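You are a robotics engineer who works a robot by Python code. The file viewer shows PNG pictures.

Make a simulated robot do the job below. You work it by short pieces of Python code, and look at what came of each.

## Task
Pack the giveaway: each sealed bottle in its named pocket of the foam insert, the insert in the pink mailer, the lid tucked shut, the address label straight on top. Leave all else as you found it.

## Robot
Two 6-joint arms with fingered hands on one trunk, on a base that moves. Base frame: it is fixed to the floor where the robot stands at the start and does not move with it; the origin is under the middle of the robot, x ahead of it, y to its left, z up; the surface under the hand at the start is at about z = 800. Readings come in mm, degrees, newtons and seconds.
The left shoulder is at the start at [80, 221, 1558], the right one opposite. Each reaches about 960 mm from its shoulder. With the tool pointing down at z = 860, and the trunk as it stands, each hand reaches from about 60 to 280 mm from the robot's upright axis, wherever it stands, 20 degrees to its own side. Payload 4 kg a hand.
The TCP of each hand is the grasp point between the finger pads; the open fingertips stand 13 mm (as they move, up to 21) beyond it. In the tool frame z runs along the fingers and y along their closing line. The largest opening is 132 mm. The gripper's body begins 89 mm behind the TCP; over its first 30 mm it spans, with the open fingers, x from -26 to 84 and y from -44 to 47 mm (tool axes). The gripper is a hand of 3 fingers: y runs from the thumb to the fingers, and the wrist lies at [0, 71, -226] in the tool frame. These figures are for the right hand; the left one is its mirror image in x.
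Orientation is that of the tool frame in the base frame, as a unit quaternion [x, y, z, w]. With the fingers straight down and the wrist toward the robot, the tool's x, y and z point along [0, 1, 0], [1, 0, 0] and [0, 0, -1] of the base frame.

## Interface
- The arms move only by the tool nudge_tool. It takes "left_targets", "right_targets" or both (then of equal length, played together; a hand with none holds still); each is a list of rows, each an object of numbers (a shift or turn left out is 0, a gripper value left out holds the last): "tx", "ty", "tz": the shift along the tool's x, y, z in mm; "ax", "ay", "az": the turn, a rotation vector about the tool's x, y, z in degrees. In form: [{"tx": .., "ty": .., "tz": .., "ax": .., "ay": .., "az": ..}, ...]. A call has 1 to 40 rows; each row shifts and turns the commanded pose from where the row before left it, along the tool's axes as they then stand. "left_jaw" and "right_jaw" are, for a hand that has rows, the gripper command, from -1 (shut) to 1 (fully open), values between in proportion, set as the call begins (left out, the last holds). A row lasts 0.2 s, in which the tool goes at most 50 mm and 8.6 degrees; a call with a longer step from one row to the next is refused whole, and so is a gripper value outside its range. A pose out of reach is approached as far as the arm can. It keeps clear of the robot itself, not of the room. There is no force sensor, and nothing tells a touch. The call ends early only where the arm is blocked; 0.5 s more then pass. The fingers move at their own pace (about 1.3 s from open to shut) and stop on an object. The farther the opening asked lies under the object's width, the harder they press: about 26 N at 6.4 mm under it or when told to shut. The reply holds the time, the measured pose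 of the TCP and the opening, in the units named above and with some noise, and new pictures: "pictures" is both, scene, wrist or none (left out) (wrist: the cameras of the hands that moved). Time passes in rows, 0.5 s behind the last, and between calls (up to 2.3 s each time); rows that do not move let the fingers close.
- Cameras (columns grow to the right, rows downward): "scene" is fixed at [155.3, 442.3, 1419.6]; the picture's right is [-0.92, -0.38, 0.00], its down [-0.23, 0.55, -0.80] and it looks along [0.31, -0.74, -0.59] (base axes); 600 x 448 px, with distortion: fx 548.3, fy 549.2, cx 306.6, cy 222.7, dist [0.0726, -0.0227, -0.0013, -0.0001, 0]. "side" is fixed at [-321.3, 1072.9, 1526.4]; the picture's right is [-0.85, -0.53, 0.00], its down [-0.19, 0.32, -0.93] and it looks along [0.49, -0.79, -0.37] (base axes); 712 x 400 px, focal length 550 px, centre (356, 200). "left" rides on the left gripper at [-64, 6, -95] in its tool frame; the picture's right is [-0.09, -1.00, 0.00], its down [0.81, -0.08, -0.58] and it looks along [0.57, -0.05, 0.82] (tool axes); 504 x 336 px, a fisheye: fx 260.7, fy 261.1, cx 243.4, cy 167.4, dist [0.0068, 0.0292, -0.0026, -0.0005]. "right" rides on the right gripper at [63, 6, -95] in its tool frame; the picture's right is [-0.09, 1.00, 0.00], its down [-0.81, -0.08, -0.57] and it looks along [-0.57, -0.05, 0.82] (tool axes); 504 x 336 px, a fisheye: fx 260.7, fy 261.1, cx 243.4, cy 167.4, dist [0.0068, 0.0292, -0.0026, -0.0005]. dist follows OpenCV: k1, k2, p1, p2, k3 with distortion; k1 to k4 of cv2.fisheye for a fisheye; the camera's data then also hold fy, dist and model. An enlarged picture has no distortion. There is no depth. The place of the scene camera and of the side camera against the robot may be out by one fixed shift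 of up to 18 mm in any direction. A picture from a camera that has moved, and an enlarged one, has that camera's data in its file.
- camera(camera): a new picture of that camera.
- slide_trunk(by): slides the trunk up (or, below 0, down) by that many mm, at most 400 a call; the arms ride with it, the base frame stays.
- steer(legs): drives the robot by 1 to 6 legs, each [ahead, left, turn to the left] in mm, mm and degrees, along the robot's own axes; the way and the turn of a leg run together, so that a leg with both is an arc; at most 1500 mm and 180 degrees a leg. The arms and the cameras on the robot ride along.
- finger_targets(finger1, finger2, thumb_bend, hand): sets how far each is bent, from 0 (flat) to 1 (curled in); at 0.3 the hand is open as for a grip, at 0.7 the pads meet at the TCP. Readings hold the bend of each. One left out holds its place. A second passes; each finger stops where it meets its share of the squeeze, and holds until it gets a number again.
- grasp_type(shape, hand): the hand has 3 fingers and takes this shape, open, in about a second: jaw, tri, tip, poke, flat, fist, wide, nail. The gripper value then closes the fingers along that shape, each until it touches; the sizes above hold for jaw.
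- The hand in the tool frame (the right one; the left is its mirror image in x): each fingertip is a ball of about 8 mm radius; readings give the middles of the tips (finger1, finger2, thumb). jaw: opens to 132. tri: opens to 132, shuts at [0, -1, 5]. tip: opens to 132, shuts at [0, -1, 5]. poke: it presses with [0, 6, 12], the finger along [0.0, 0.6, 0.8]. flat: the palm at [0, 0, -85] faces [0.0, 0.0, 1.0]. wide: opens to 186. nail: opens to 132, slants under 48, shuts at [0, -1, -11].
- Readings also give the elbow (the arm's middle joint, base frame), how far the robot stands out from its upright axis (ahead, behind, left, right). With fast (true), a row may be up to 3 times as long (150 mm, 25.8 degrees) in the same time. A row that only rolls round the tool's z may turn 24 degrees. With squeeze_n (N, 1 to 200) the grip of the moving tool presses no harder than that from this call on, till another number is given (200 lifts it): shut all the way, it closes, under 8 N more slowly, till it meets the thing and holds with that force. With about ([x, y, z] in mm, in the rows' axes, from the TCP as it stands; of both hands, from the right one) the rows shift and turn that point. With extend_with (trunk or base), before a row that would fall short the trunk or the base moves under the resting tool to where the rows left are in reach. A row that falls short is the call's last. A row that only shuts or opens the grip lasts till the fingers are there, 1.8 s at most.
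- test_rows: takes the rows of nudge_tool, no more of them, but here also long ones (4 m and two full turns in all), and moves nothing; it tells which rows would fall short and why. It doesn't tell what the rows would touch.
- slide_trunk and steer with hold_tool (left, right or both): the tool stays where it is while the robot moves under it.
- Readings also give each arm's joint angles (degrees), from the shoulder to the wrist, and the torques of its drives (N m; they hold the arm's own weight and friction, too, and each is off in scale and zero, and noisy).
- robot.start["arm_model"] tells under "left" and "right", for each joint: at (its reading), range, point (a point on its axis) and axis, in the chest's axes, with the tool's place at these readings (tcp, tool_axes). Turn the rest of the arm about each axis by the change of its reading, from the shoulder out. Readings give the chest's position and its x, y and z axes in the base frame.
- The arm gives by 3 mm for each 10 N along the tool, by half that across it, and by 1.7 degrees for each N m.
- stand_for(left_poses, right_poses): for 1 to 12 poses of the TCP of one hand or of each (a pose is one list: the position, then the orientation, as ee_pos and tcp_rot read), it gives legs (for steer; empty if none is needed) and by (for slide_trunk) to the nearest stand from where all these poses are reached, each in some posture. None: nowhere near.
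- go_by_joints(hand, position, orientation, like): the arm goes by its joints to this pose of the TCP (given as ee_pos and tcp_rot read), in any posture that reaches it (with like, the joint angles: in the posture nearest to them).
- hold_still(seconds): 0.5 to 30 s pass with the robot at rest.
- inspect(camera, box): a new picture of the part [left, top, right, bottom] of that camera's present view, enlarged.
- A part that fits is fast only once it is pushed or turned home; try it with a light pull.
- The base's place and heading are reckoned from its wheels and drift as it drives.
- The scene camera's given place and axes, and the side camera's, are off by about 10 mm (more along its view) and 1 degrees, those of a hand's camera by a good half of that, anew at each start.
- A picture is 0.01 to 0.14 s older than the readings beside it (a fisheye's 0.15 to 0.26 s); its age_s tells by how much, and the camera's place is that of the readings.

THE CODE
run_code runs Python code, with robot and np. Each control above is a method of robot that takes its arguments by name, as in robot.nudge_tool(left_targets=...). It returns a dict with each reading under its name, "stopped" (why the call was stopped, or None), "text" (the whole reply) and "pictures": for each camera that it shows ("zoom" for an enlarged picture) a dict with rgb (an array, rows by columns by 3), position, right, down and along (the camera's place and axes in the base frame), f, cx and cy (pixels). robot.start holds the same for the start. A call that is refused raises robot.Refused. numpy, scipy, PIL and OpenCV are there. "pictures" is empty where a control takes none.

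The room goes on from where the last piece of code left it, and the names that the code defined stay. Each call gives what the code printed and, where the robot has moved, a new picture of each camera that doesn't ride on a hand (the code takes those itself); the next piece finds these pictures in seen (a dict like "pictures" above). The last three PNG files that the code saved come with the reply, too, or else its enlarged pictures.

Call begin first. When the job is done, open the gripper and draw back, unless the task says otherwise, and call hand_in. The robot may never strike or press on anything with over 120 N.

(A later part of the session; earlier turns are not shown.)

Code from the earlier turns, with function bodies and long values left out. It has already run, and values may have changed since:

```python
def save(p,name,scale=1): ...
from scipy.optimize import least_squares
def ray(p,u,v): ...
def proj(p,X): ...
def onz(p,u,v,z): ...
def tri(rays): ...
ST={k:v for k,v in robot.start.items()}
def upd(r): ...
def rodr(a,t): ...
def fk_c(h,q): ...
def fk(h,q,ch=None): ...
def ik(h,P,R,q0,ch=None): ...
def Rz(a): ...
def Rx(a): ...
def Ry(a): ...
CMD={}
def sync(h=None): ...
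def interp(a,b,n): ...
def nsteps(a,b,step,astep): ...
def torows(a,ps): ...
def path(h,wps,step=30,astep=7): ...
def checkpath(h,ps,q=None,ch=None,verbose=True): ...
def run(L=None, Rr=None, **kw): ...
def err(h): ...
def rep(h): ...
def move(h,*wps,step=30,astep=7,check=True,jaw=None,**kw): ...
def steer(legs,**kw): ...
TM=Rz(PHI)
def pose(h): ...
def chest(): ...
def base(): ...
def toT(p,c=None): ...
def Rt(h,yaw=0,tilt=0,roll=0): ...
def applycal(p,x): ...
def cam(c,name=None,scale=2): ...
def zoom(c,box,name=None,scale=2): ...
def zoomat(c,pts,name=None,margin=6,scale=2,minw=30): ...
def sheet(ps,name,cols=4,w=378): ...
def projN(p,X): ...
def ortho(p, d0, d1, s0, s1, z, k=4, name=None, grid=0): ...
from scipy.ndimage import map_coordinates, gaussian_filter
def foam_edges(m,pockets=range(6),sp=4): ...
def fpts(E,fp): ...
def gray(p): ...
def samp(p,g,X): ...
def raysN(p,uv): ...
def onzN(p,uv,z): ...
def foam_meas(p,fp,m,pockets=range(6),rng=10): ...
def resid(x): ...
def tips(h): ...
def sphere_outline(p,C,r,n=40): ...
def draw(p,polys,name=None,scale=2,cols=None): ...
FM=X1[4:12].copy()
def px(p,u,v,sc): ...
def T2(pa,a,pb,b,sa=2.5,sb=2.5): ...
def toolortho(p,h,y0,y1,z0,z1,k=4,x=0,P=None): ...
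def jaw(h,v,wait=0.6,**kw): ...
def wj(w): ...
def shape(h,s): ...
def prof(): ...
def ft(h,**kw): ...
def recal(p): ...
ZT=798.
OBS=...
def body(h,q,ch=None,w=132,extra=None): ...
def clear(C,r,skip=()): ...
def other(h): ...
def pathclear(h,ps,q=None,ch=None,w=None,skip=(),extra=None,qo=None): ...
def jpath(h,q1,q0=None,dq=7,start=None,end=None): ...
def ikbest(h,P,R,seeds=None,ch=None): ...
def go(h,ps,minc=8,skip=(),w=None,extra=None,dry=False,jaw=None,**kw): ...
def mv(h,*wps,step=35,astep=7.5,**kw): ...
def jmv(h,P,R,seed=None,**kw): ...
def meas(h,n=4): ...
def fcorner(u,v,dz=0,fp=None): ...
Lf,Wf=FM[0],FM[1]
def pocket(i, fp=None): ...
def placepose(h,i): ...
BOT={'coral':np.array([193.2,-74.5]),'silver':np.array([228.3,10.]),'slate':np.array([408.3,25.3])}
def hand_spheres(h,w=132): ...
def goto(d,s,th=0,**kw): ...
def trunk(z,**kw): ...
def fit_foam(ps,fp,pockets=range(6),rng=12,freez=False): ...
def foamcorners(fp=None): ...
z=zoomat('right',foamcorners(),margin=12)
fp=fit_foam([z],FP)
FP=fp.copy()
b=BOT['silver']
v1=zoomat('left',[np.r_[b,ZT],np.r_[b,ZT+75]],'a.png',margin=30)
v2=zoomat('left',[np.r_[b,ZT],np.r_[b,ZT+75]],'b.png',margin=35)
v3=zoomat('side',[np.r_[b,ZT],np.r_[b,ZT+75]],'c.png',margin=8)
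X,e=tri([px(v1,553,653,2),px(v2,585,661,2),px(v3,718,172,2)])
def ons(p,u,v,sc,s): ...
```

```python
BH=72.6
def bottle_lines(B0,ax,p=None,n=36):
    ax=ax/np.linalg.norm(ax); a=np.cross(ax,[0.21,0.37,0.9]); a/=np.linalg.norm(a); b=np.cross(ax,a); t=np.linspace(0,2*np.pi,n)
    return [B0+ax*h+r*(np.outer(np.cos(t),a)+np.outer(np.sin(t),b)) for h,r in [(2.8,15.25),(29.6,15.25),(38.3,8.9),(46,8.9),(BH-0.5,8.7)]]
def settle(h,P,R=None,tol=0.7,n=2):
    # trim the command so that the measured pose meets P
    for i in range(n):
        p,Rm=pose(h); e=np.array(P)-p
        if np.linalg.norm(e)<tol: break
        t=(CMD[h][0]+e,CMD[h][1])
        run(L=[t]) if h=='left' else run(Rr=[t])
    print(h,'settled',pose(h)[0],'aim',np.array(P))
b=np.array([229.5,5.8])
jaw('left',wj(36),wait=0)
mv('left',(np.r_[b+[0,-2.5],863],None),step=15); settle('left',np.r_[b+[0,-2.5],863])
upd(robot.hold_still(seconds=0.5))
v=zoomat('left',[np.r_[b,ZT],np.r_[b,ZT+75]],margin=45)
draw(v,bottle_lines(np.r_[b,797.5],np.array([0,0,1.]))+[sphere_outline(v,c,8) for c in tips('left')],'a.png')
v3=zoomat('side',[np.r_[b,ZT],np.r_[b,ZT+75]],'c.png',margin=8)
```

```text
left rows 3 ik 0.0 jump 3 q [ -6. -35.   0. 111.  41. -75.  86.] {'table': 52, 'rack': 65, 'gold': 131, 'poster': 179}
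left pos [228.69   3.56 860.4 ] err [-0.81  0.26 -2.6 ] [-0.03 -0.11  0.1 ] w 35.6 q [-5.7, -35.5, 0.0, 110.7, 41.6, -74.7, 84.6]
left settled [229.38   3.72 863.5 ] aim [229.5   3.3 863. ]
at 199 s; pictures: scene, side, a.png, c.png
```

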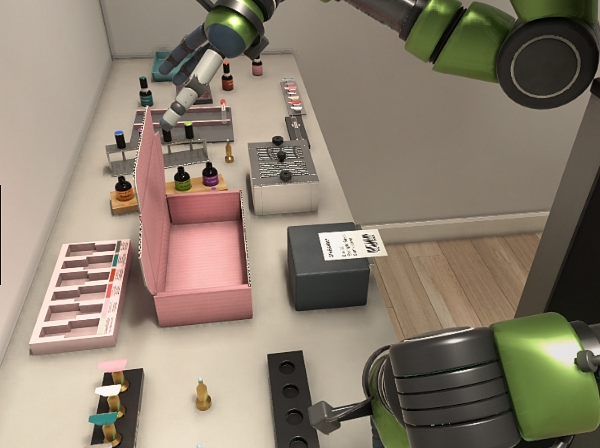

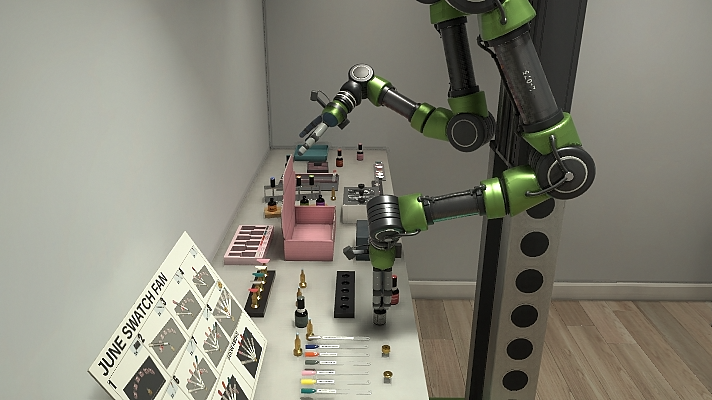

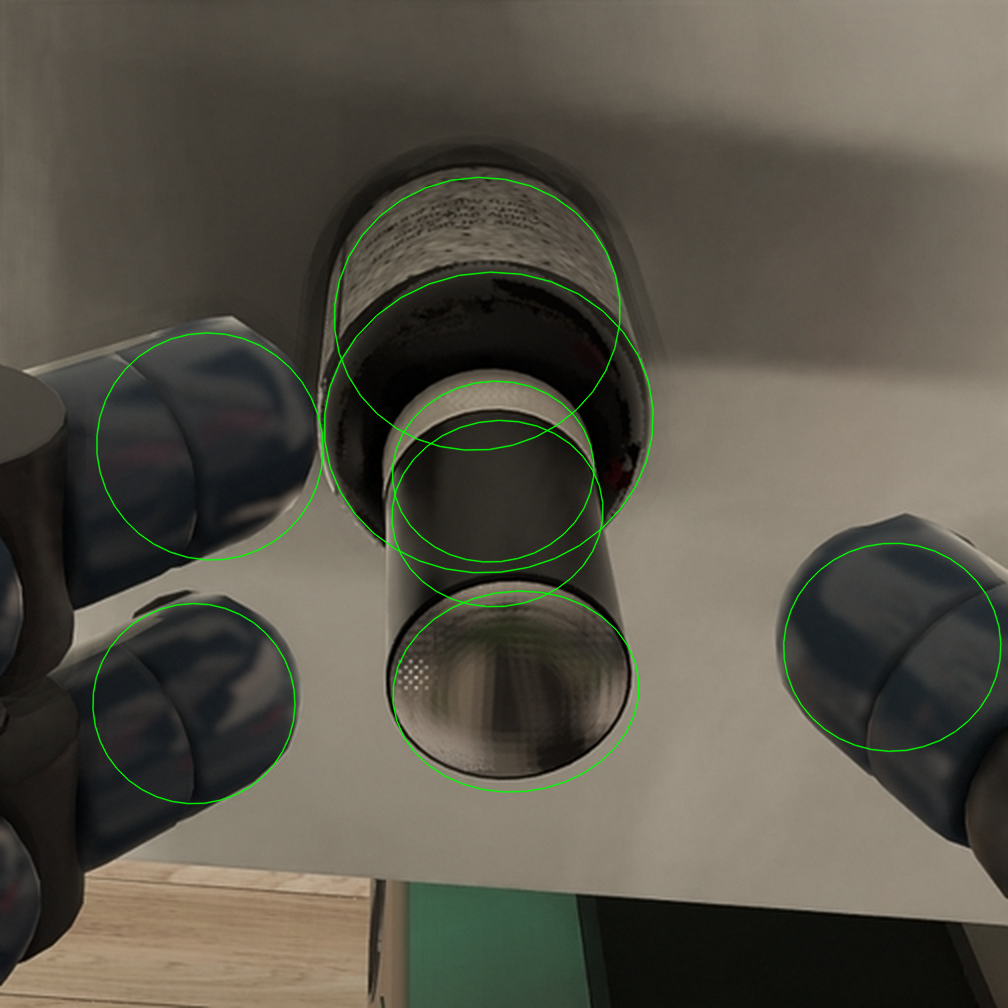

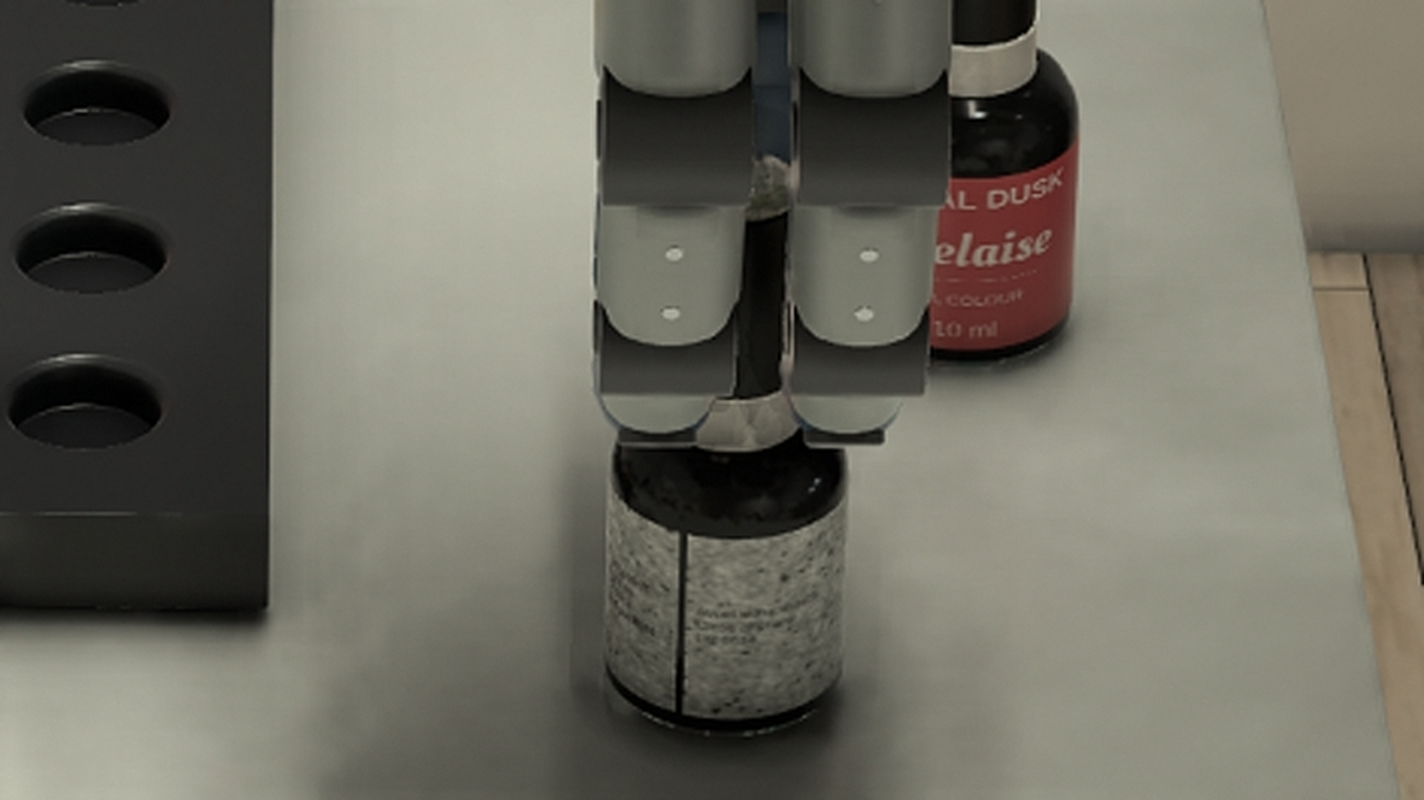

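```python
def rel(h,dv,step=10,**kw):
    ps=path(h,[(CMD[h][0]+np.array(dv,float),None)],step)
    r=run(L=ps,**kw) if h=='left' else run(Rr=ps,**kw); rep(h); return r
rel('left',[1.0,0.3,0])
jaw('left',-1,squeeze_n=12,wait=1.0); print(ST['left_grip_width'],ST['left_fingertips'])
rel('left',[0,0,40],step=8)
upd(robot.hold_still(seconds=0.5)); print(ST['left_grip_width'],ST['left_fingertips'])
P,R=pose('left'); B0=P+R@[0,2.5,65]
v=zoomat('left',[B0,P],margin=45)
draw(v,bottle_lines(B0,-R[:,2])+[sphere_outline(v,c,8) for c in tips('left')],'a.png')
v3=zoomat('side',[B0,P],margin=12); draw(v3,bottle_lines(B0,-R[:,2]),'b.png');
```

```text
left pos [232.04   2.32 863.1 ] err [ 0.72 -1.02 -2.5 ] [-0.14 -0.08  0.1 ] w 35.6 q [-5.7, -35.3, 0.0, 111.1, 41.5, -75.1, 85.1]
9.1 [[-12.4, 9.6, 5.1], [11.4, 10.3, 4.7], [0.6, -14.2, 3.1]]
left pos [232.82   2.07 902.6 ] err [ 1.51 -1.27 -3.  ] [-0.14 -0.08  0.1 ] w 9.1 q [-5.7, -37.1, 0.0, 119.0, 40.7, -79.7, 89.1]
6.8 [[-12.4, 9.6, 5.1], [11.4, 10.3, 4.7], [-0.1, -13.4, 3.8]]
at 204 s; pictures: scene, side, a.png, b.png
```

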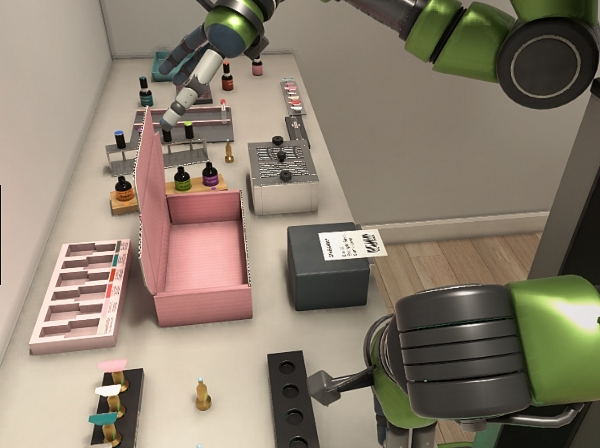

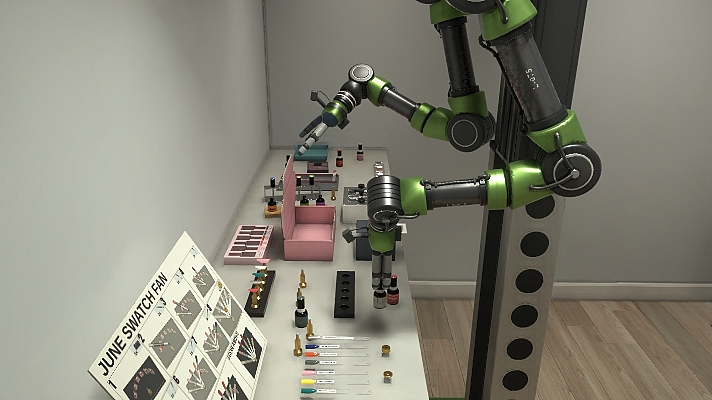

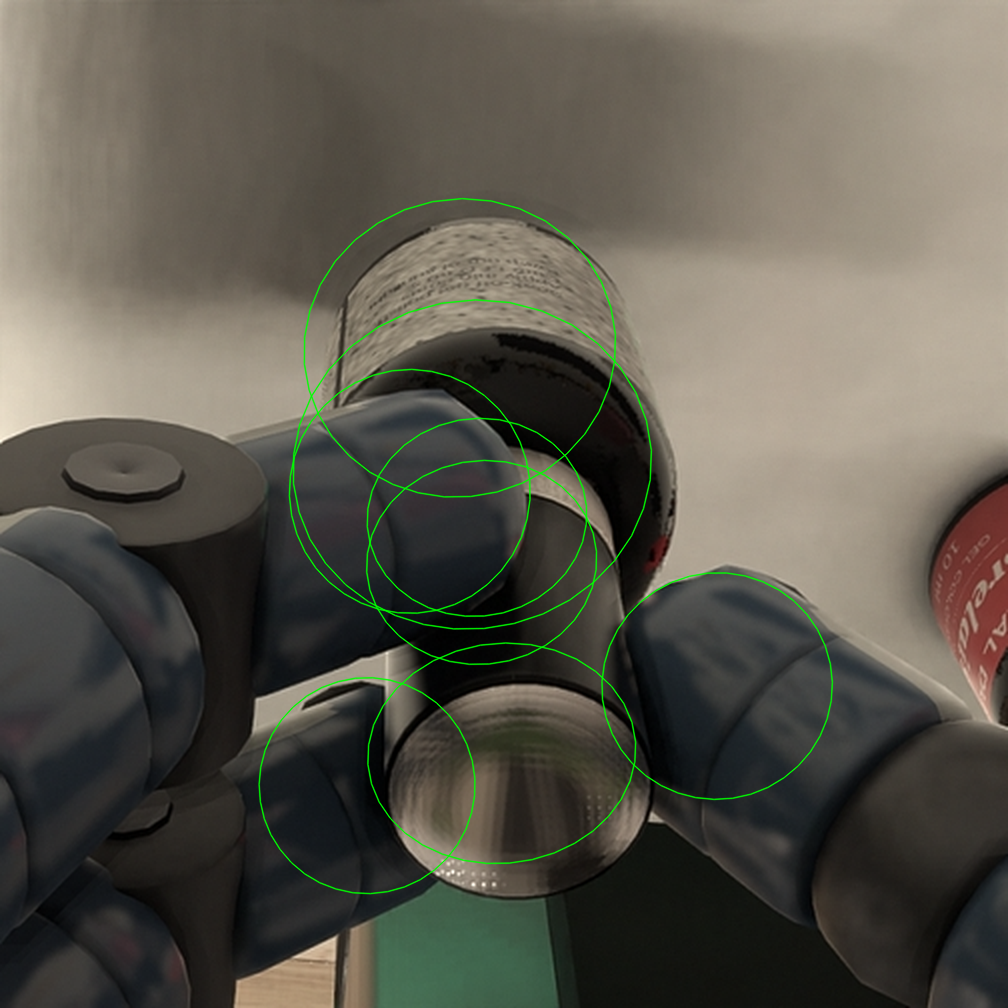

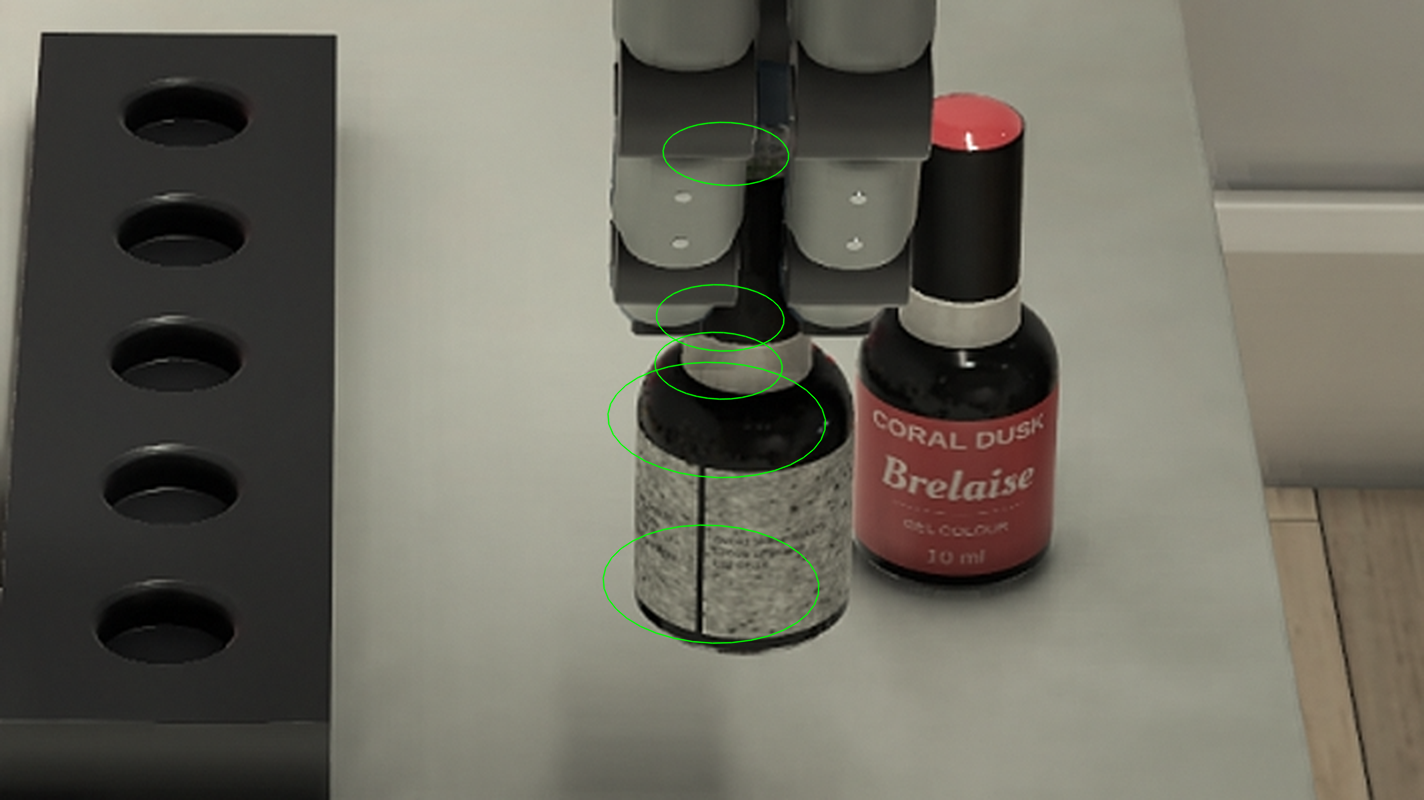

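```python
HO=np.array([340,-120,980.])
def ho_poses(A,H):
    B=other(A); sg=1 if A=='left' else -1
    RA=Rt(A,20*sg,0); RB=Rt(B,45*sg,90)
    return (H+[0,0,49],RA),(H,RB)
pa,pb=ho_poses('left',HO)
mv('left',(CMD['left'][0]+[0,0,70],None),pa,step=25)
pre=(pb[0]-75*pb[1][:,2],pb[1])
print(ikbest('right',*pre))
q=ikbest('right',*pre,seeds=[[0,0,0,100,80,-60,0]])[0]
go('right',jpath('right',q,end=pre),jaw=wj(60),w=132)
upd(robot.hold_still(seconds=0.5))
P,R=pose('left'); B0=P+R@[0,1,65]
v=zoomat('right',[B0,P],margin=25); draw(v,bottle_lines(B0,-R[:,2]),'a.png')
print(ST['left_grip_width'])
```

```text
left rows 10 ik 0.0 jump 9 q [-32. -16.   0. 127.  24. -79. 144.] {'rack': 112, 'table': 118, 'lid': 136, 'gold': 148}
left pos [ 340.56 -122.07 1030.2 ] err [ 0.56 -2.07  1.2 ] [-0.24 -0.09  0.25] w 6.6 q [-32.5, -16.4, 0.0, 127.5, 23.4, -78.1, 144.9]
[array([  18.69,  -32.54,    0.  ,   88.64,   82.15, -101.51,  -34.52])]
right rows 13 ik 0.0 jump 7 q [  19.  -33.    0.   89.   82. -102.  -35.] {'lid': 16, 'arm': 35, 'printer': 43, 'box': 108}
right pos [ 431.58 -396.42 1105.2 ] err [ 144.61 -223.39  125.2 ] [-18.08  42.56 -42.07] w 91.1 q [32.5, -24.3, 0.0, 135.1, 56.9, -95.9, 53.7]
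6.6
at 208 s; pictures: scene, side, a.png
```

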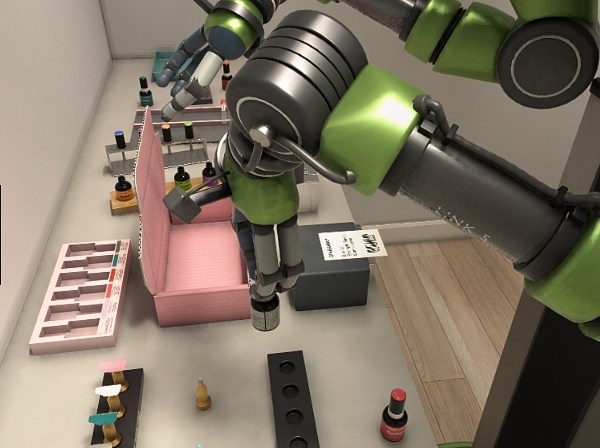

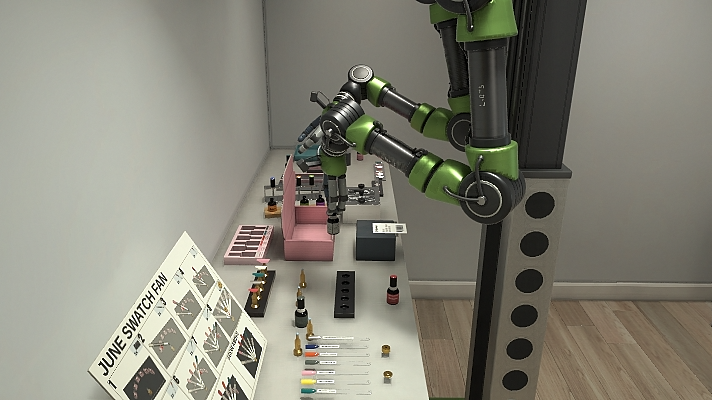

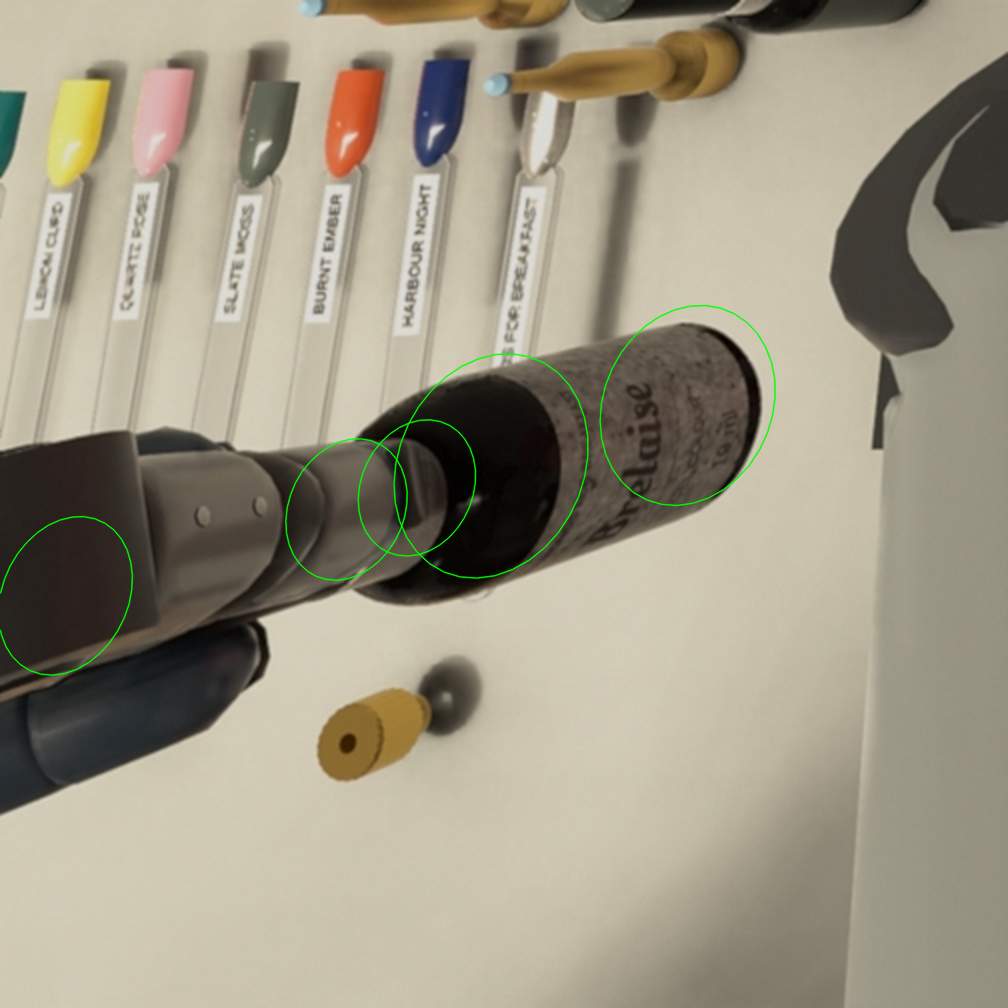

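```python
sync('right')
ps=jpath('right',q,end=pre)
print(robot.test_rows(right_targets=torows(CMD['right'],ps))['text'])
```

```text
right hand would fall short: row 1, 2, 3, 4, 5, 6, 7, 8, 9, 10, 11, 12, 13 (row 1: the arm would meet the robot's body; short by 26.0 mm and 6.0 degrees; the last pose is in reach with the trunk moved by 50.0 mm; with extend_with the robot looks for a place from which the rows are in reach)
right fingertips at the last pose, as now bent (base frame): [[376.0, -1.0, 993.0], [376.0, -1.0, 969.0], [296.0, 17.0, 981.0]]
at 208 s; pictures: scene, side
```

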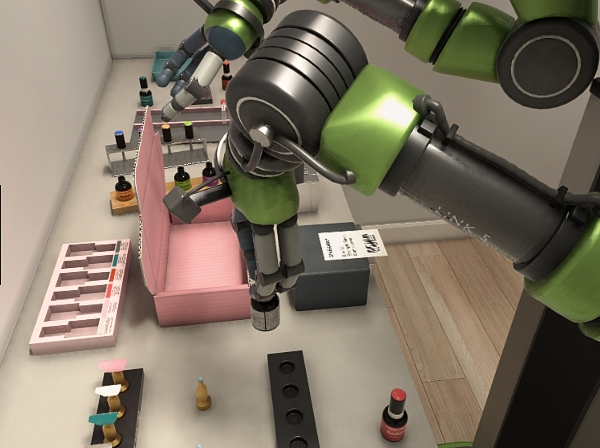

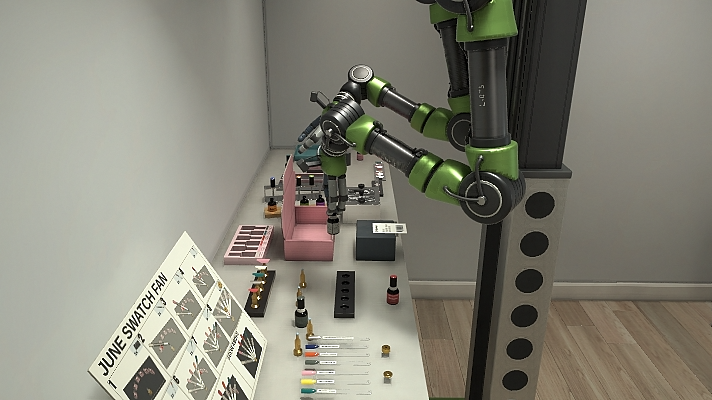

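```python
def rtest(h,ps):
    out=[]
    t=robot.test_rows(**{h+'_targets':torows(CMD[h],ps[:40])})['text']
    return ('every row is in reach' in t),t.split('\n')[0]
def clear(C,r,skip=(),ch=None):
    out={}
    for k,b in OBS.items():
        if k in skip: continue
        b=np.array(b,float); d=np.maximum(np.maximum(b[:,0]-C,C-b[:,1]),0)
        out[k]=float((np.linalg.norm(d,axis=1)-r).min())
    return out
def go(h,ps,minc=8,skip=(),w=None,extra=None,dry=False,jaw=None,**kw):
    e,j,q,c=pathclear(h,ps,w=w,skip=skip,extra=extra)
    ok,t=rtest(h,ps)
    print(h,'rows',len(ps),'ik %.1f jump %.0f'%(e,j),'q',np.round(q),c,'' if ok else t)
    if dry: return q
    if e>3 or j>30 or min(c.values())<minc or not ok: raise Exception('path not safe')
    if jaw is not None: kw[h+'_jaw']=float(jaw)
    r=run(L=ps,**kw) if h=='left' else run(Rr=ps,**kw)
    rep(h)
    if r['stopped']: raise Exception('stopped')
    if np.linalg.norm(err(h)[0])>12:
        print(r['text']); sync(h); raise Exception('fell short')
    return r
print(chest()[0], fk('right',ST['right_joint angles'])[2][3], TM.T@np.array(ST['right_elbow']))
for H,yb in [((430,-100,980),45),((430,-100,980),30),((410,-120,980),30),((430,-100,1000),40)]:
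    H=np.array(H,float); RB=Rt('right',yb,90); pre=(H-75*RB[:,2],RB)
    q=ikbest('right',*pre,seeds=[[0,0,0,100,80,-60,0]])[0]; print(H,yb,np.round(q),fk('right',q)[2][3])
    go('right',jpath('right',q,end=pre),dry=True,skip=('arm',))
```

```text
[  15.27 -132.84 1537.3 ] [ -10.66 -288.59 1179.97] [  -7.52 -287.55 1178.  ]
[ 430. -100.  980.] 45 [  3. -22.   0.  84.  91. -88. -28.] [ -15.32 -348.   1175.5 ]
right rows 12 ik 0.0 jump 7 q [  3. -22.   0.  84.  91. -88. -28.] {'lid': -3, 'printer': 43, 'box': 91, 'gold': 115} right hand would fall short: row 1, 2, 3, 4, 5, 6, 7, 8, 9, 10, 11, 12 (row 1: the arm would meet the robot's body; short by 28.0 mm and 7.0 degrees; another posture of the arm reaches the last pose; with extend_with the robot looks for a place from which the rows are in reach)
[ 430. -100.  980.] 30 [-20. -29.   0.  87. 114. -57. -39.] [ -50.2  -404.67 1191.16]
right rows 14 ik 0.0 jump 7 q [-20. -29.   0.  87. 114. -57. -39.] {'lid': 15, 'printer': 43, 'gold': 114, 'rack': 121} right hand would fall short: row 1, 2, 3, 4, 5, 6, 7, 8, 9, 10, 11, 12, 13, 14 (row 1: the arm would meet the robot's body; short by 34.0 mm and 8.0 degrees; another posture of the arm reaches the last pose; with extend_with the robot looks for a place from which the rows are in reach)
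[ 410. -120.  980.] 30 [-13. -32.   0.  89. 110. -63. -38.] [ -73.16 -391.17 1199.5 ]
right rows 14 ik 0.0 jump 7 q [-13. -32.   0.  89. 110. -63. -38.] {'lid': 13, 'printer': 43, 'box': 114, 'gold': 119} right hand would fall short: row 1, 2, 3, 4, 5, 6, 7, 8, 9, 10, 11, 12, 13, 14 (row 1: the arm would meet the robot's body; short by 33.0 mm and 8.0 degrees; another posture of the arm reaches the last pose; with extend_with the robot looks for a place from which the rows are in reach)
[ 430. -100. 1000.] 40 [ -2. -27.   0.  90.  95. -79. -27.] [ -44.57 -358.67 1185.23]
right rows 12 ik 0.0 jump 7 q [ -2. -27.   0.  90.  95. -79. -27.] {'lid': 6, 'printer': 63, 'box': 120, 'gold': 134} right hand would fall short: row 1, 2, 3, 4, 5, 6, 7, 8, 9, 10, 11, 12 (row 1: the arm would meet the robot's body; short by 30.0 mm and 7.0 degrees; another posture of the arm reaches the last pose; with extend_with the robot looks for a place from which the rows are in reach)
at 208 s; pictures: scene, side
```

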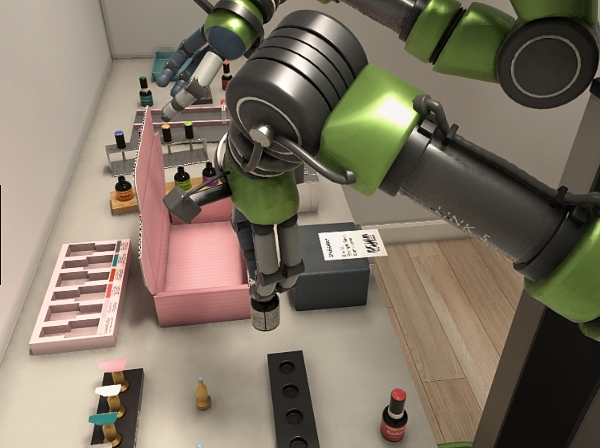

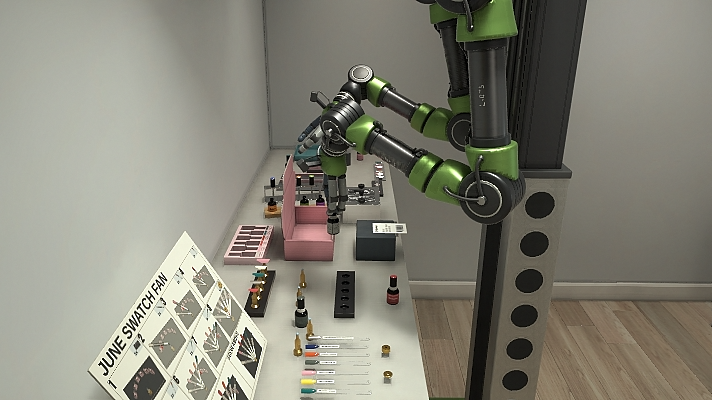

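```python
mv('right',((500,-350,1120),Rt('right',0,38)),dry=True)
ok,t=rtest('right',path('right',[((500,-350,1120),Rt('right',0,38))],35,7.5))
if ok:
    mv('right',((500,-350,1120),Rt('right',0,38)))
    for H,yb in [((410,-110,990),30),((400,-110,990),35)]:
        H=np.array(H,float); RB=Rt('right',yb,90); pre=(H-75*RB[:,2],RB)
        mid=(np.array([400,-270,1090.]),Rt('right',15,65))
        go('right',path('right',[mid,pre],35,7.5),dry=True,skip=('arm',))
```

```text
right rows 3 ik 0.0 jump 8 q [ 14. -11.   0. 131.  48. -92.  76.] {'lid': 56, 'arm': 162, 'wall': 169, 'printer': 222} 
right rows 3 ik 0.0 jump 8 q [ 14. -11.   0. 131.  48. -92.  76.] {'lid': 56, 'arm': 162, 'wall': 169, 'printer': 222} 
right pos [ 499.97 -350.39 1122.4 ] err [-0.03 -0.39  2.4 ] [ 0.09 -0.14  0.02] w 59.5 q [13.9, -12.1, 0.0, 131.7, 47.8, -92.0, 75.8]
right rows 10 ik 0.0 jump 14 q [-19. -33.   0.  91. 113. -58. -38.] {'lid': 50, 'printer': 53, 'gold': 125, 'box': 128} right hand would fall short: row 3, 4, 5 (row 3: the arm would meet the robot's body; short by 15.0 mm and 3.0 degrees; another posture of the arm reaches the last pose; with extend_with the robot looks for a place from which the rows are in reach)
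right rows 10 ik 0.0 jump 12 q [ -7. -32.   0.  91. 102. -71. -33.] {'lid': 50, 'printer': 53, 'box': 125, 'gold': 127} right hand would fall short: row 3, 4, 5, 6, 7, 8, 9, 10 (row 3: the arm would meet the robot's body; short by 15.0 mm and 3.0 degrees; another posture of the arm reaches the last pose; with extend_with the robot looks for a place from which the rows are in reach)
at 210 s; pictures: scene, side
```

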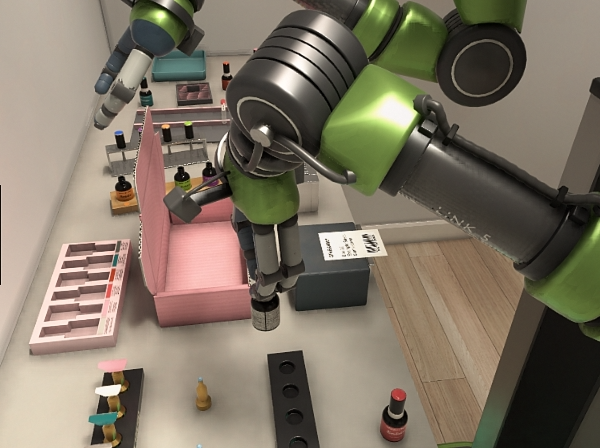

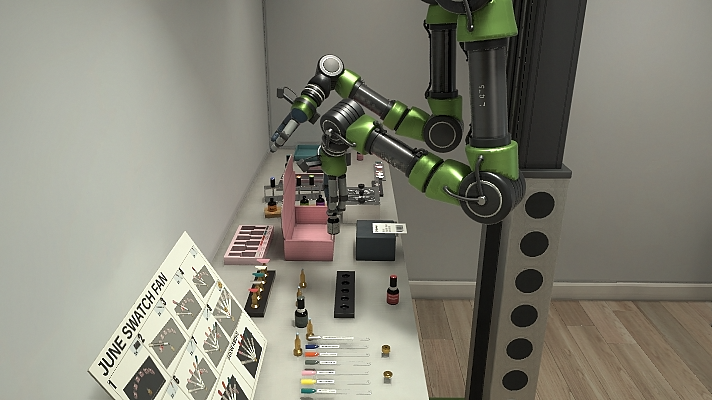

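```python
for H,yb in [((490,-130,1090),45),((490,-130,1090),35),((470,-110,1060),40),((470,-90,1020),35)]:
    H=np.array(H,float); RB=Rt('right',yb,90); pre=(H-70*RB[:,2],RB); print(H,yb)
    q=ikbest('right',*pre,seeds=[[0,0,0,100,80,-60,0]])[0]
    go('right',jpath('right',q,end=pre),dry=True,skip=('arm',))
    mv('left',(H+[0,0,49],Rt('left',20,0)),dry=True,skip=('arm',))
```

```text
[ 490. -130. 1090.] 45
right rows 12 ik 0.0 jump 7 q [  8. -20.   0. 102.  90. -93.  -7.] {'lid': 21, 'printer': 155, 'wall': 160, 'box': 177} 
left rows 6 ik 0.0 jump 5 q [-22.  12.   0. 117.  29. -98. 144.] {'lid': 111, 'wall': 119, 'gold': 186, 'poster': 194} 
[ 490. -130. 1090.] 35
right rows 13 ik 0.0 jump 7 q [  1. -26.   0. 107.  92. -76. -10.] {'lid': 33, 'printer': 153, 'wall': 160, 'box': 184} 
left rows 6 ik 0.0 jump 5 q [-22.  12.   0. 117.  29. -98. 144.] {'lid': 111, 'wall': 119, 'gold': 186, 'poster': 194} 
[ 470. -110. 1060.] 40
right rows 13 ik 0.0 jump 7 q [ -0. -25.   0. 100.  92. -81. -14.] {'lid': 13, 'printer': 123, 'box': 155, 'wall': 160} 
left rows 5 ik 0.0 jump 5 q [-20.   6.   0. 119.  30. -96. 141.] {'lid': 113, 'wall': 139, 'poster': 178, 'gold': 184} 
[ 470.  -90. 1020.] 35
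right rows 15 ik 0.0 jump 7 q [-12. -25.   0.  93. 100. -66. -24.] {'lid': 17, 'printer': 83, 'box': 125, 'gold': 146} 
left rows 4 ik 0.0 jump 5 q [-17.   2.   0. 116.  31. -91. 136.] {'lid': 109, 'wall': 139, 'poster': 147, 'gold': 178}
at 210 s; pictures: scene, side
```

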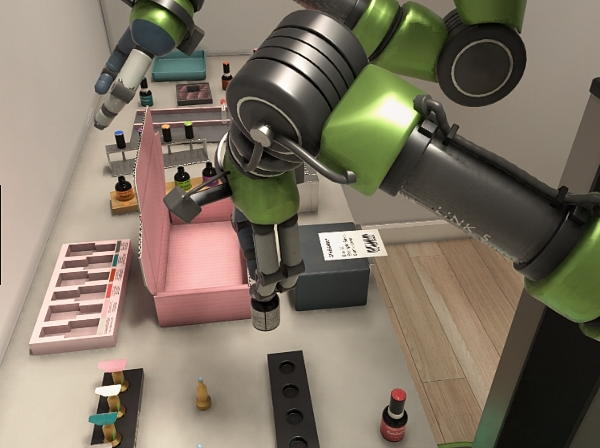

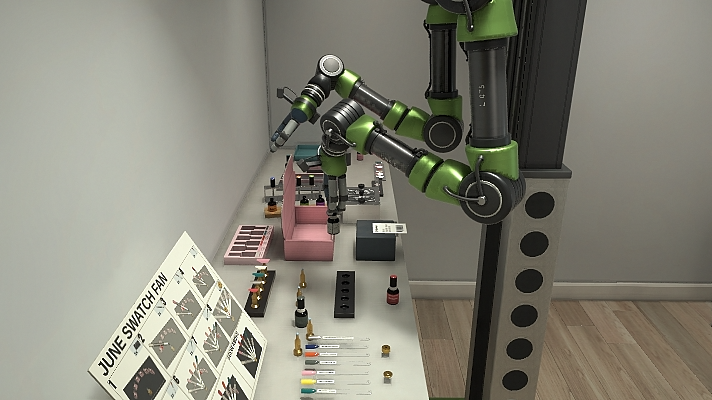

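```python
HO=np.array([480,-110,1090.]); RB=Rt('right',35,90)
BOTX=[((0,1,40),16),((0,1,55),16)]
mv('left',(HO+[0,0,49],Rt('left',20,0)),extra=BOTX)
pre=(HO-70*RB[:,2],RB)
q=ikbest('right',*pre,seeds=[[0,0,0,100,80,-60,0]])[0]
go('right',jpath('right',q,end=pre))
upd(robot.hold_still(seconds=0.5))
P,R=pose('left'); B0=P+R@[0,1,65]
v=zoomat('right',[B0,P],margin=25); draw(v,bottle_lines(B0,-R[:,2]),'a.png')
v2=zoomat('scene',[B0,P],margin=25); draw(v2,bottle_lines(B0,-R[:,2]),'b.png')
print(ST['left_grip_width'],ST['left_fingertips'])
```

```text
left rows 6 ik 0.0 jump 5 q [ -20.   10.    0.  120.   30. -100.  143.] {'arm': 113, 'lid': 118, 'wall': 129, 'gold': 129} 
left pos [ 481.08 -107.89 1136.7 ] err [ 1.08  2.11 -2.3 ] [ 0.22 -0.14  0.25] w 6.5 q [-19.7, 9.0, 0.0, 120.9, 29.8, -99.9, 143.2]
right rows 13 ik 0.0 jump 7 q [ -5. -28.   0. 107.  94. -70. -11.] {'arm': 39, 'lid': 39, 'printer': 153, 'wall': 159} 
right pos [ 421.49 -150.89 1092.3 ] err [-1.17 -0.74  2.3 ] [-0.    0.08  0.05] w 59.7 q [-5.1, -28.6, 0.0, 108.5, 93.6, -70.5, -10.7]
9.6 [[-12.4, 9.2, 5.4], [11.4, 10.3, 4.7], [-0.5, -12.5, 3.9]]
at 216 s; pictures: scene, side, a.png, b.png
```

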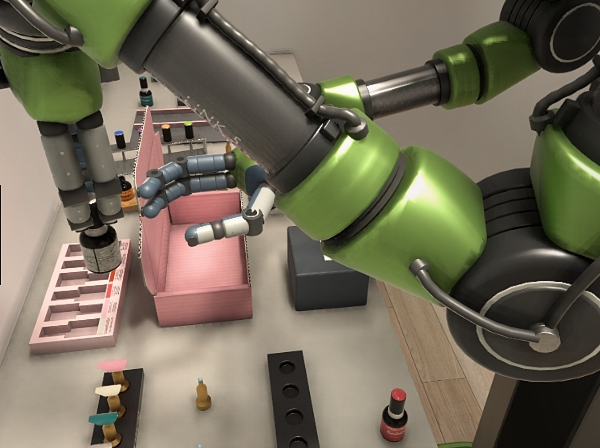

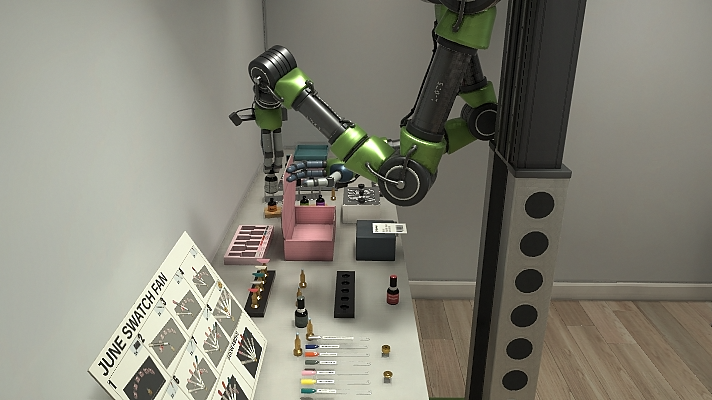

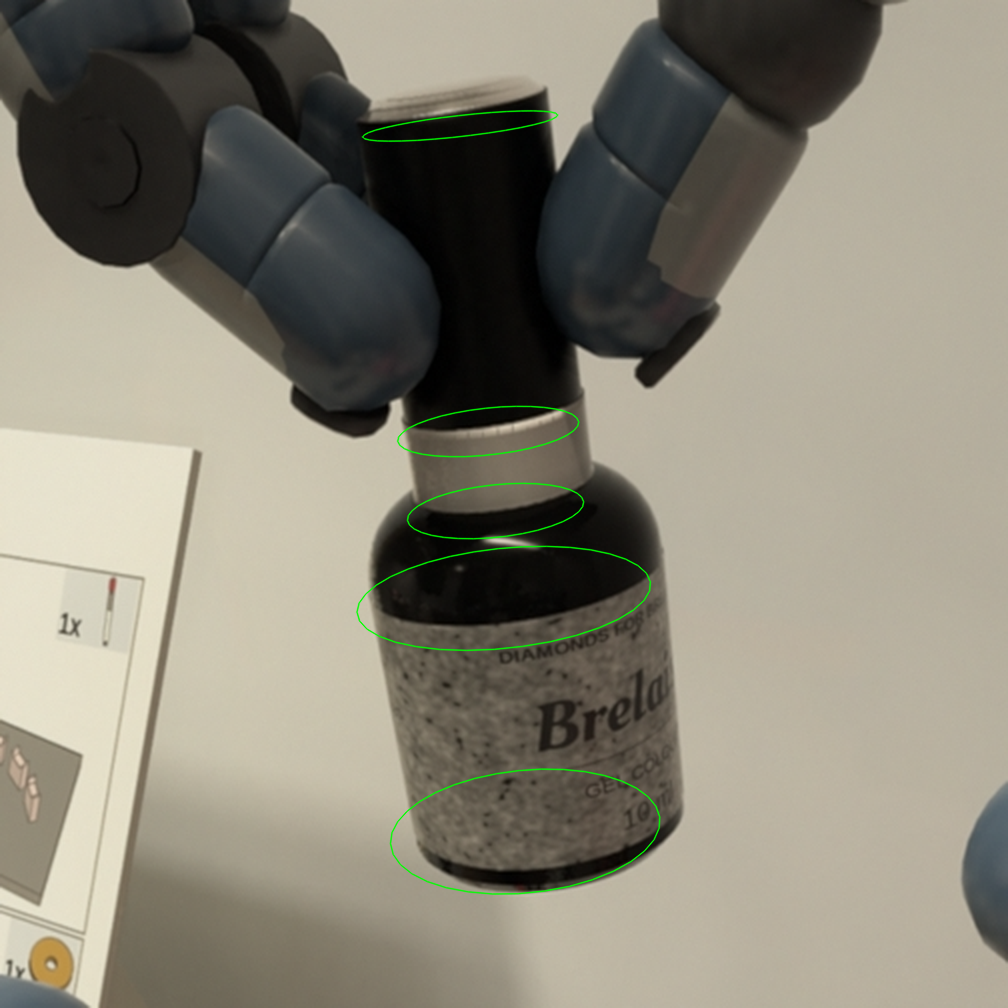

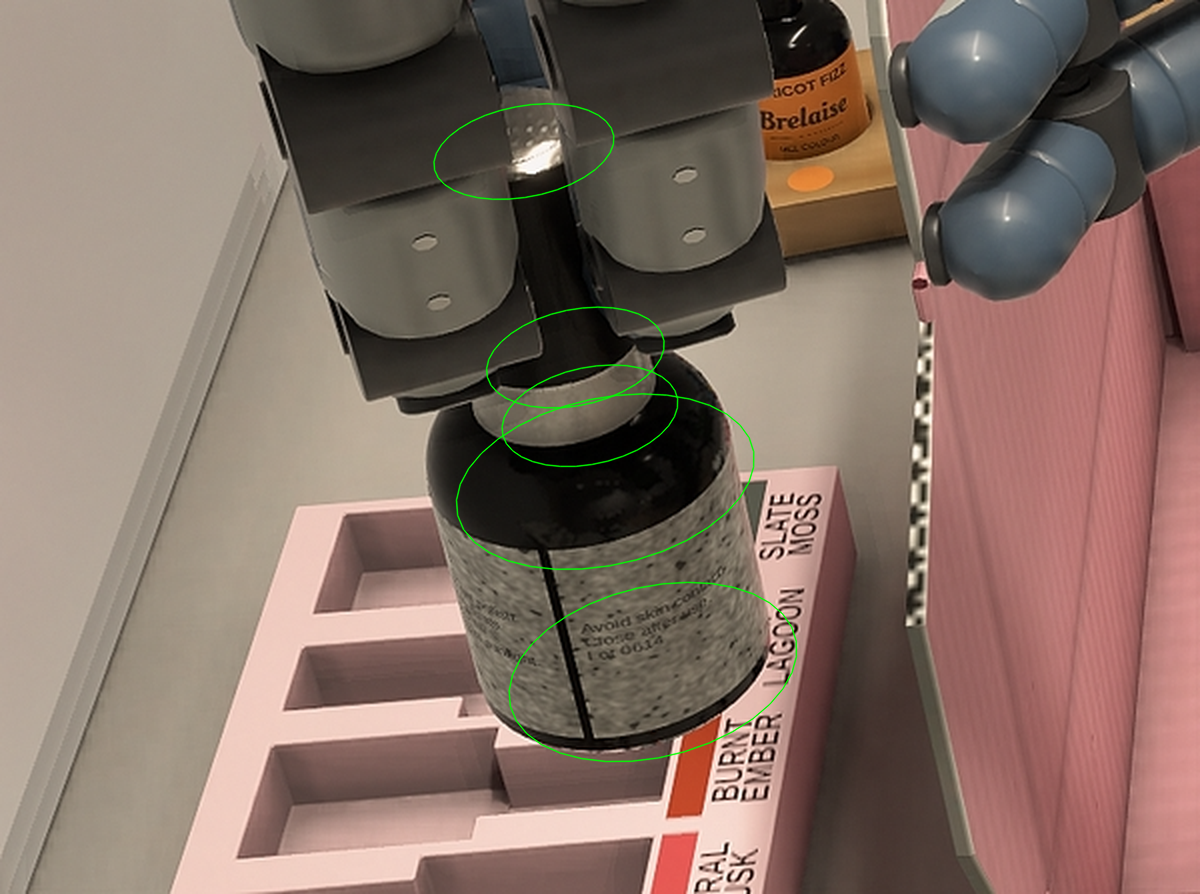

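```python
BD=np.array([15.25,8.7,8.9,2.8,29.6,38.3,46.0,71.7])  # r body, r cap, r seal, label lo, label hi, seal lo, seal hi, cap rim
def bframe(x,base):
    B0,ax=base; a=np.cross(ax,[0.21,0.37,0.9]); a/=np.linalg.norm(a); b=np.cross(ax,a)
    ax2=ax+np.radians(x[3])*a+np.radians(x[4])*b; ax2/=np.linalg.norm(ax2)
    return B0+ax*30+x[:3]-ax2*30,ax2
def bmodel(p,B0,ax,D):
    v=p['position']-B0; hv=v@ax; e1=v-hv*ax; dist=np.linalg.norm(e1); e1/=dist; e2=np.cross(ax,e1)
    X=[];Tg=[]
    for r,h0,h1,n in [(D[0],4,28,12),(D[1],48,69,9)]:
        th=np.arccos(min(r/dist,1))
        for sg in (1,-1):
            for h in np.linspace(h0,h1,n): X.append(B0+ax*h+r*(np.cos(th)*e1+sg*np.sin(th)*e2)); Tg.append(ax)
    for r,h,n in [(D[0],D[3],14),(D[0],D[4],14),(D[2],D[5],10),(D[2],D[6],10),(D[1],D[7],10)]:
        for t in np.linspace(-1.1,1.1,n): X.append(B0+ax*h+r*(np.cos(t)*e1+np.sin(t)*e2)); Tg.append(-np.sin(t)*e1+np.cos(t)*e2)
    return np.array(X),np.array(Tg)
def finger_spheres():
    C=[];r=[]
    for h in ('left','right'):
        P,R=pose(h); T=np.array(ST[h+'_fingertips'])
        for t in T:
            sg=np.sign(t[1]) if abs(t[1])>1 else 1; k=np.clip((abs(t[1])-8)/66,0,1); hub=np.array([t[0],sg*(40+22*k),-41.])
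            for f in np.linspace(0,1,6):
                c=t+(hub-t)*f
                if t is not T[2] and abs(t[0])>5: c=c+np.array([0,sg*7*np.sin(np.pi*f),0])
                C.append(P+R@c); r.append(10.5)
    return np.array(C),np.array(r)
def occluded(p,X,FS):
    C,r=FS; o=p['position']; d=X-o; L=np.linalg.norm(d,axis=1); d=d/L[:,None]
    t=np.clip(((C-o)[None]*d[:,None]).sum(2),0,L[:,None]+4); dist=np.linalg.norm(o+d[:,None]*t[...,None]-C[None],axis=2)
    return (dist<r[None]).any(1)
def fit_bottle(ps,B0,ax,D=None,fitD=False,ranges=(4,2.5,1.5,0.9),name=None,pri=(10,10,10,8,8),FS=None):
    D=BD.copy() if D is None else D.copy(); FS=FS or finger_spheres(); ax=ax/np.linalg.norm(ax); base=(np.array(B0,float),ax); x=np.zeros(5+8)
    G=[gaussian_filter(np.sqrt(p['rgb'].astype(float))*16,(1.0,1.0,0)) for p in ps]
    for rg in ranges:
        M=[]; b0,a0=bframe(x,base)
        for p,g in zip(ps,G):
            X,Tg=bmodel(p,b0,a0,D+x[5:]); uv=projN(p,X); t=projN(p,X+Tg*0.1)-uv; t/=np.linalg.norm(t,axis=1)[:,None]; n=np.c_[-t[:,1],t[:,0]]
            sc=p['f']/np.linalg.norm(X-p['position'],axis=1); ts=np.linspace(-rg,rg,61)
            U=uv[:,None]+n[:,None]*(ts[None,:,None]*sc[:,None,None]); gr=0
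            for c in range(3):
                dd=0
                for k in (-2,0,2):
                    U1=U+n[:,None]+k*t[:,None]; U0=U-n[:,None]+k*t[:,None]
                    dd=dd+map_coordinates(g[...,c],[U1[...,1],U1[...,0]],order=1,mode='nearest')-map_coordinates(g[...,c],[U0[...,1],U0[...,0]],order=1,mode='nearest')
                gr=gr+(dd/3)**2
            gr=np.sqrt(gr); i=(gr*np.exp(-0.5*(ts/rg)**2)).argmax(1); H,W=g.shape[:2]
            ok=(i>0)&(i<60)&(gr[np.arange(len(i)),i]>6)&~occluded(p,X,FS)&(uv[:,0]>3)&(uv[:,0]<W-3)&(uv[:,1]>3)&(uv[:,1]<H-3)
            M.append((U[np.arange(len(i)),i],n,sc,ok))
        def res(y):
            b,a=bframe(y,base); out=[]
            for p,(U,n,sc,ok) in zip(ps,M):
                X,_=bmodel(p,b,a,D+y[5:]); out.append((((projN(p,X)-U)*n).sum(1)/sc)[ok]/0.2)
            r=np.concatenate(out); r=np.sign(r)*np.sqrt(np.log1p((r/(rg))**2))*rg
            return np.r_[r,y[:5]/pri,y[5:]/(np.array([1,1,1,.01,1,1,1,1])*(1. if fitD else 1e-3))]
        s=least_squares(res,x,max_nfev=30); x=s.x
    b,a=bframe(x,base); sd=np.sqrt(np.diag(np.linalg.inv(s.jac.T@s.jac)))
    print('bottle',b,a,'shift',x[:5],'sd',sd[:5],'n',[int(m[3].sum()) for m in M],'med %.2f'%(0.2*np.median(np.abs(s.fun[:-13]))))
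    if fitD: print('dims',D+x[5:])
    if name:
        ims=[]
        for p,(U,n,sc,ok) in zip(ps,M):
            X,_=bmodel(p,b,a,D+x[5:]); ims.append({'rgb':draw(p,[[q] for q in X],cols=[(0,255,0) if o else (255,0,0) for o in ok])})
        sheet(ims,name,len(ims),750)
    return b,a
v3=zoomat('left',[B0,P],margin=35)
b,a=fit_bottle([v],B0+[0,0,2],-R[:,2],name='a.png',fitD=True)
b2,a2=fit_bottle([v,v3],b,a,name='b.png',fitD=True)
b3,a3=fit_bottle([v2],b,a,name='c.png',fitD=True)
```

```text
bottle [ 478.27 -111.83 1075.03] [-0.03  0.04  1.  ] shift [-3.04 -4.12  1.19  2.41 -1.31] sd [1.52 1.11 0.91 0.35 0.79] n [85] med 0.03
dims [14.71  8.14  8.86  2.8  30.45 38.98 46.48 71.01]
bottle [ 479.92 -110.77 1073.66] [0.   0.06 1.  ] shift [ 2.5   1.85 -1.4  -0.47 -2.16] sd [0.08 0.06 0.1  0.09 0.17] n [85, 46] med 0.07
dims [14.96  8.24  7.69  2.8  30.33 38.7  46.39 71.81]
bottle [ 476.59 -112.63 1069.54] [ 0.16 -0.    0.99] shift [  3.97  -2.03  -5.84 -10.36  -4.33] sd [1.74 6.32 5.02 1.25 0.82] n [64] med 0.13
dims [12.8   8.88  8.25  2.8  28.51 38.72 45.88 72.  ]
at 216 s; pictures: a.png, b.png, c.png
```

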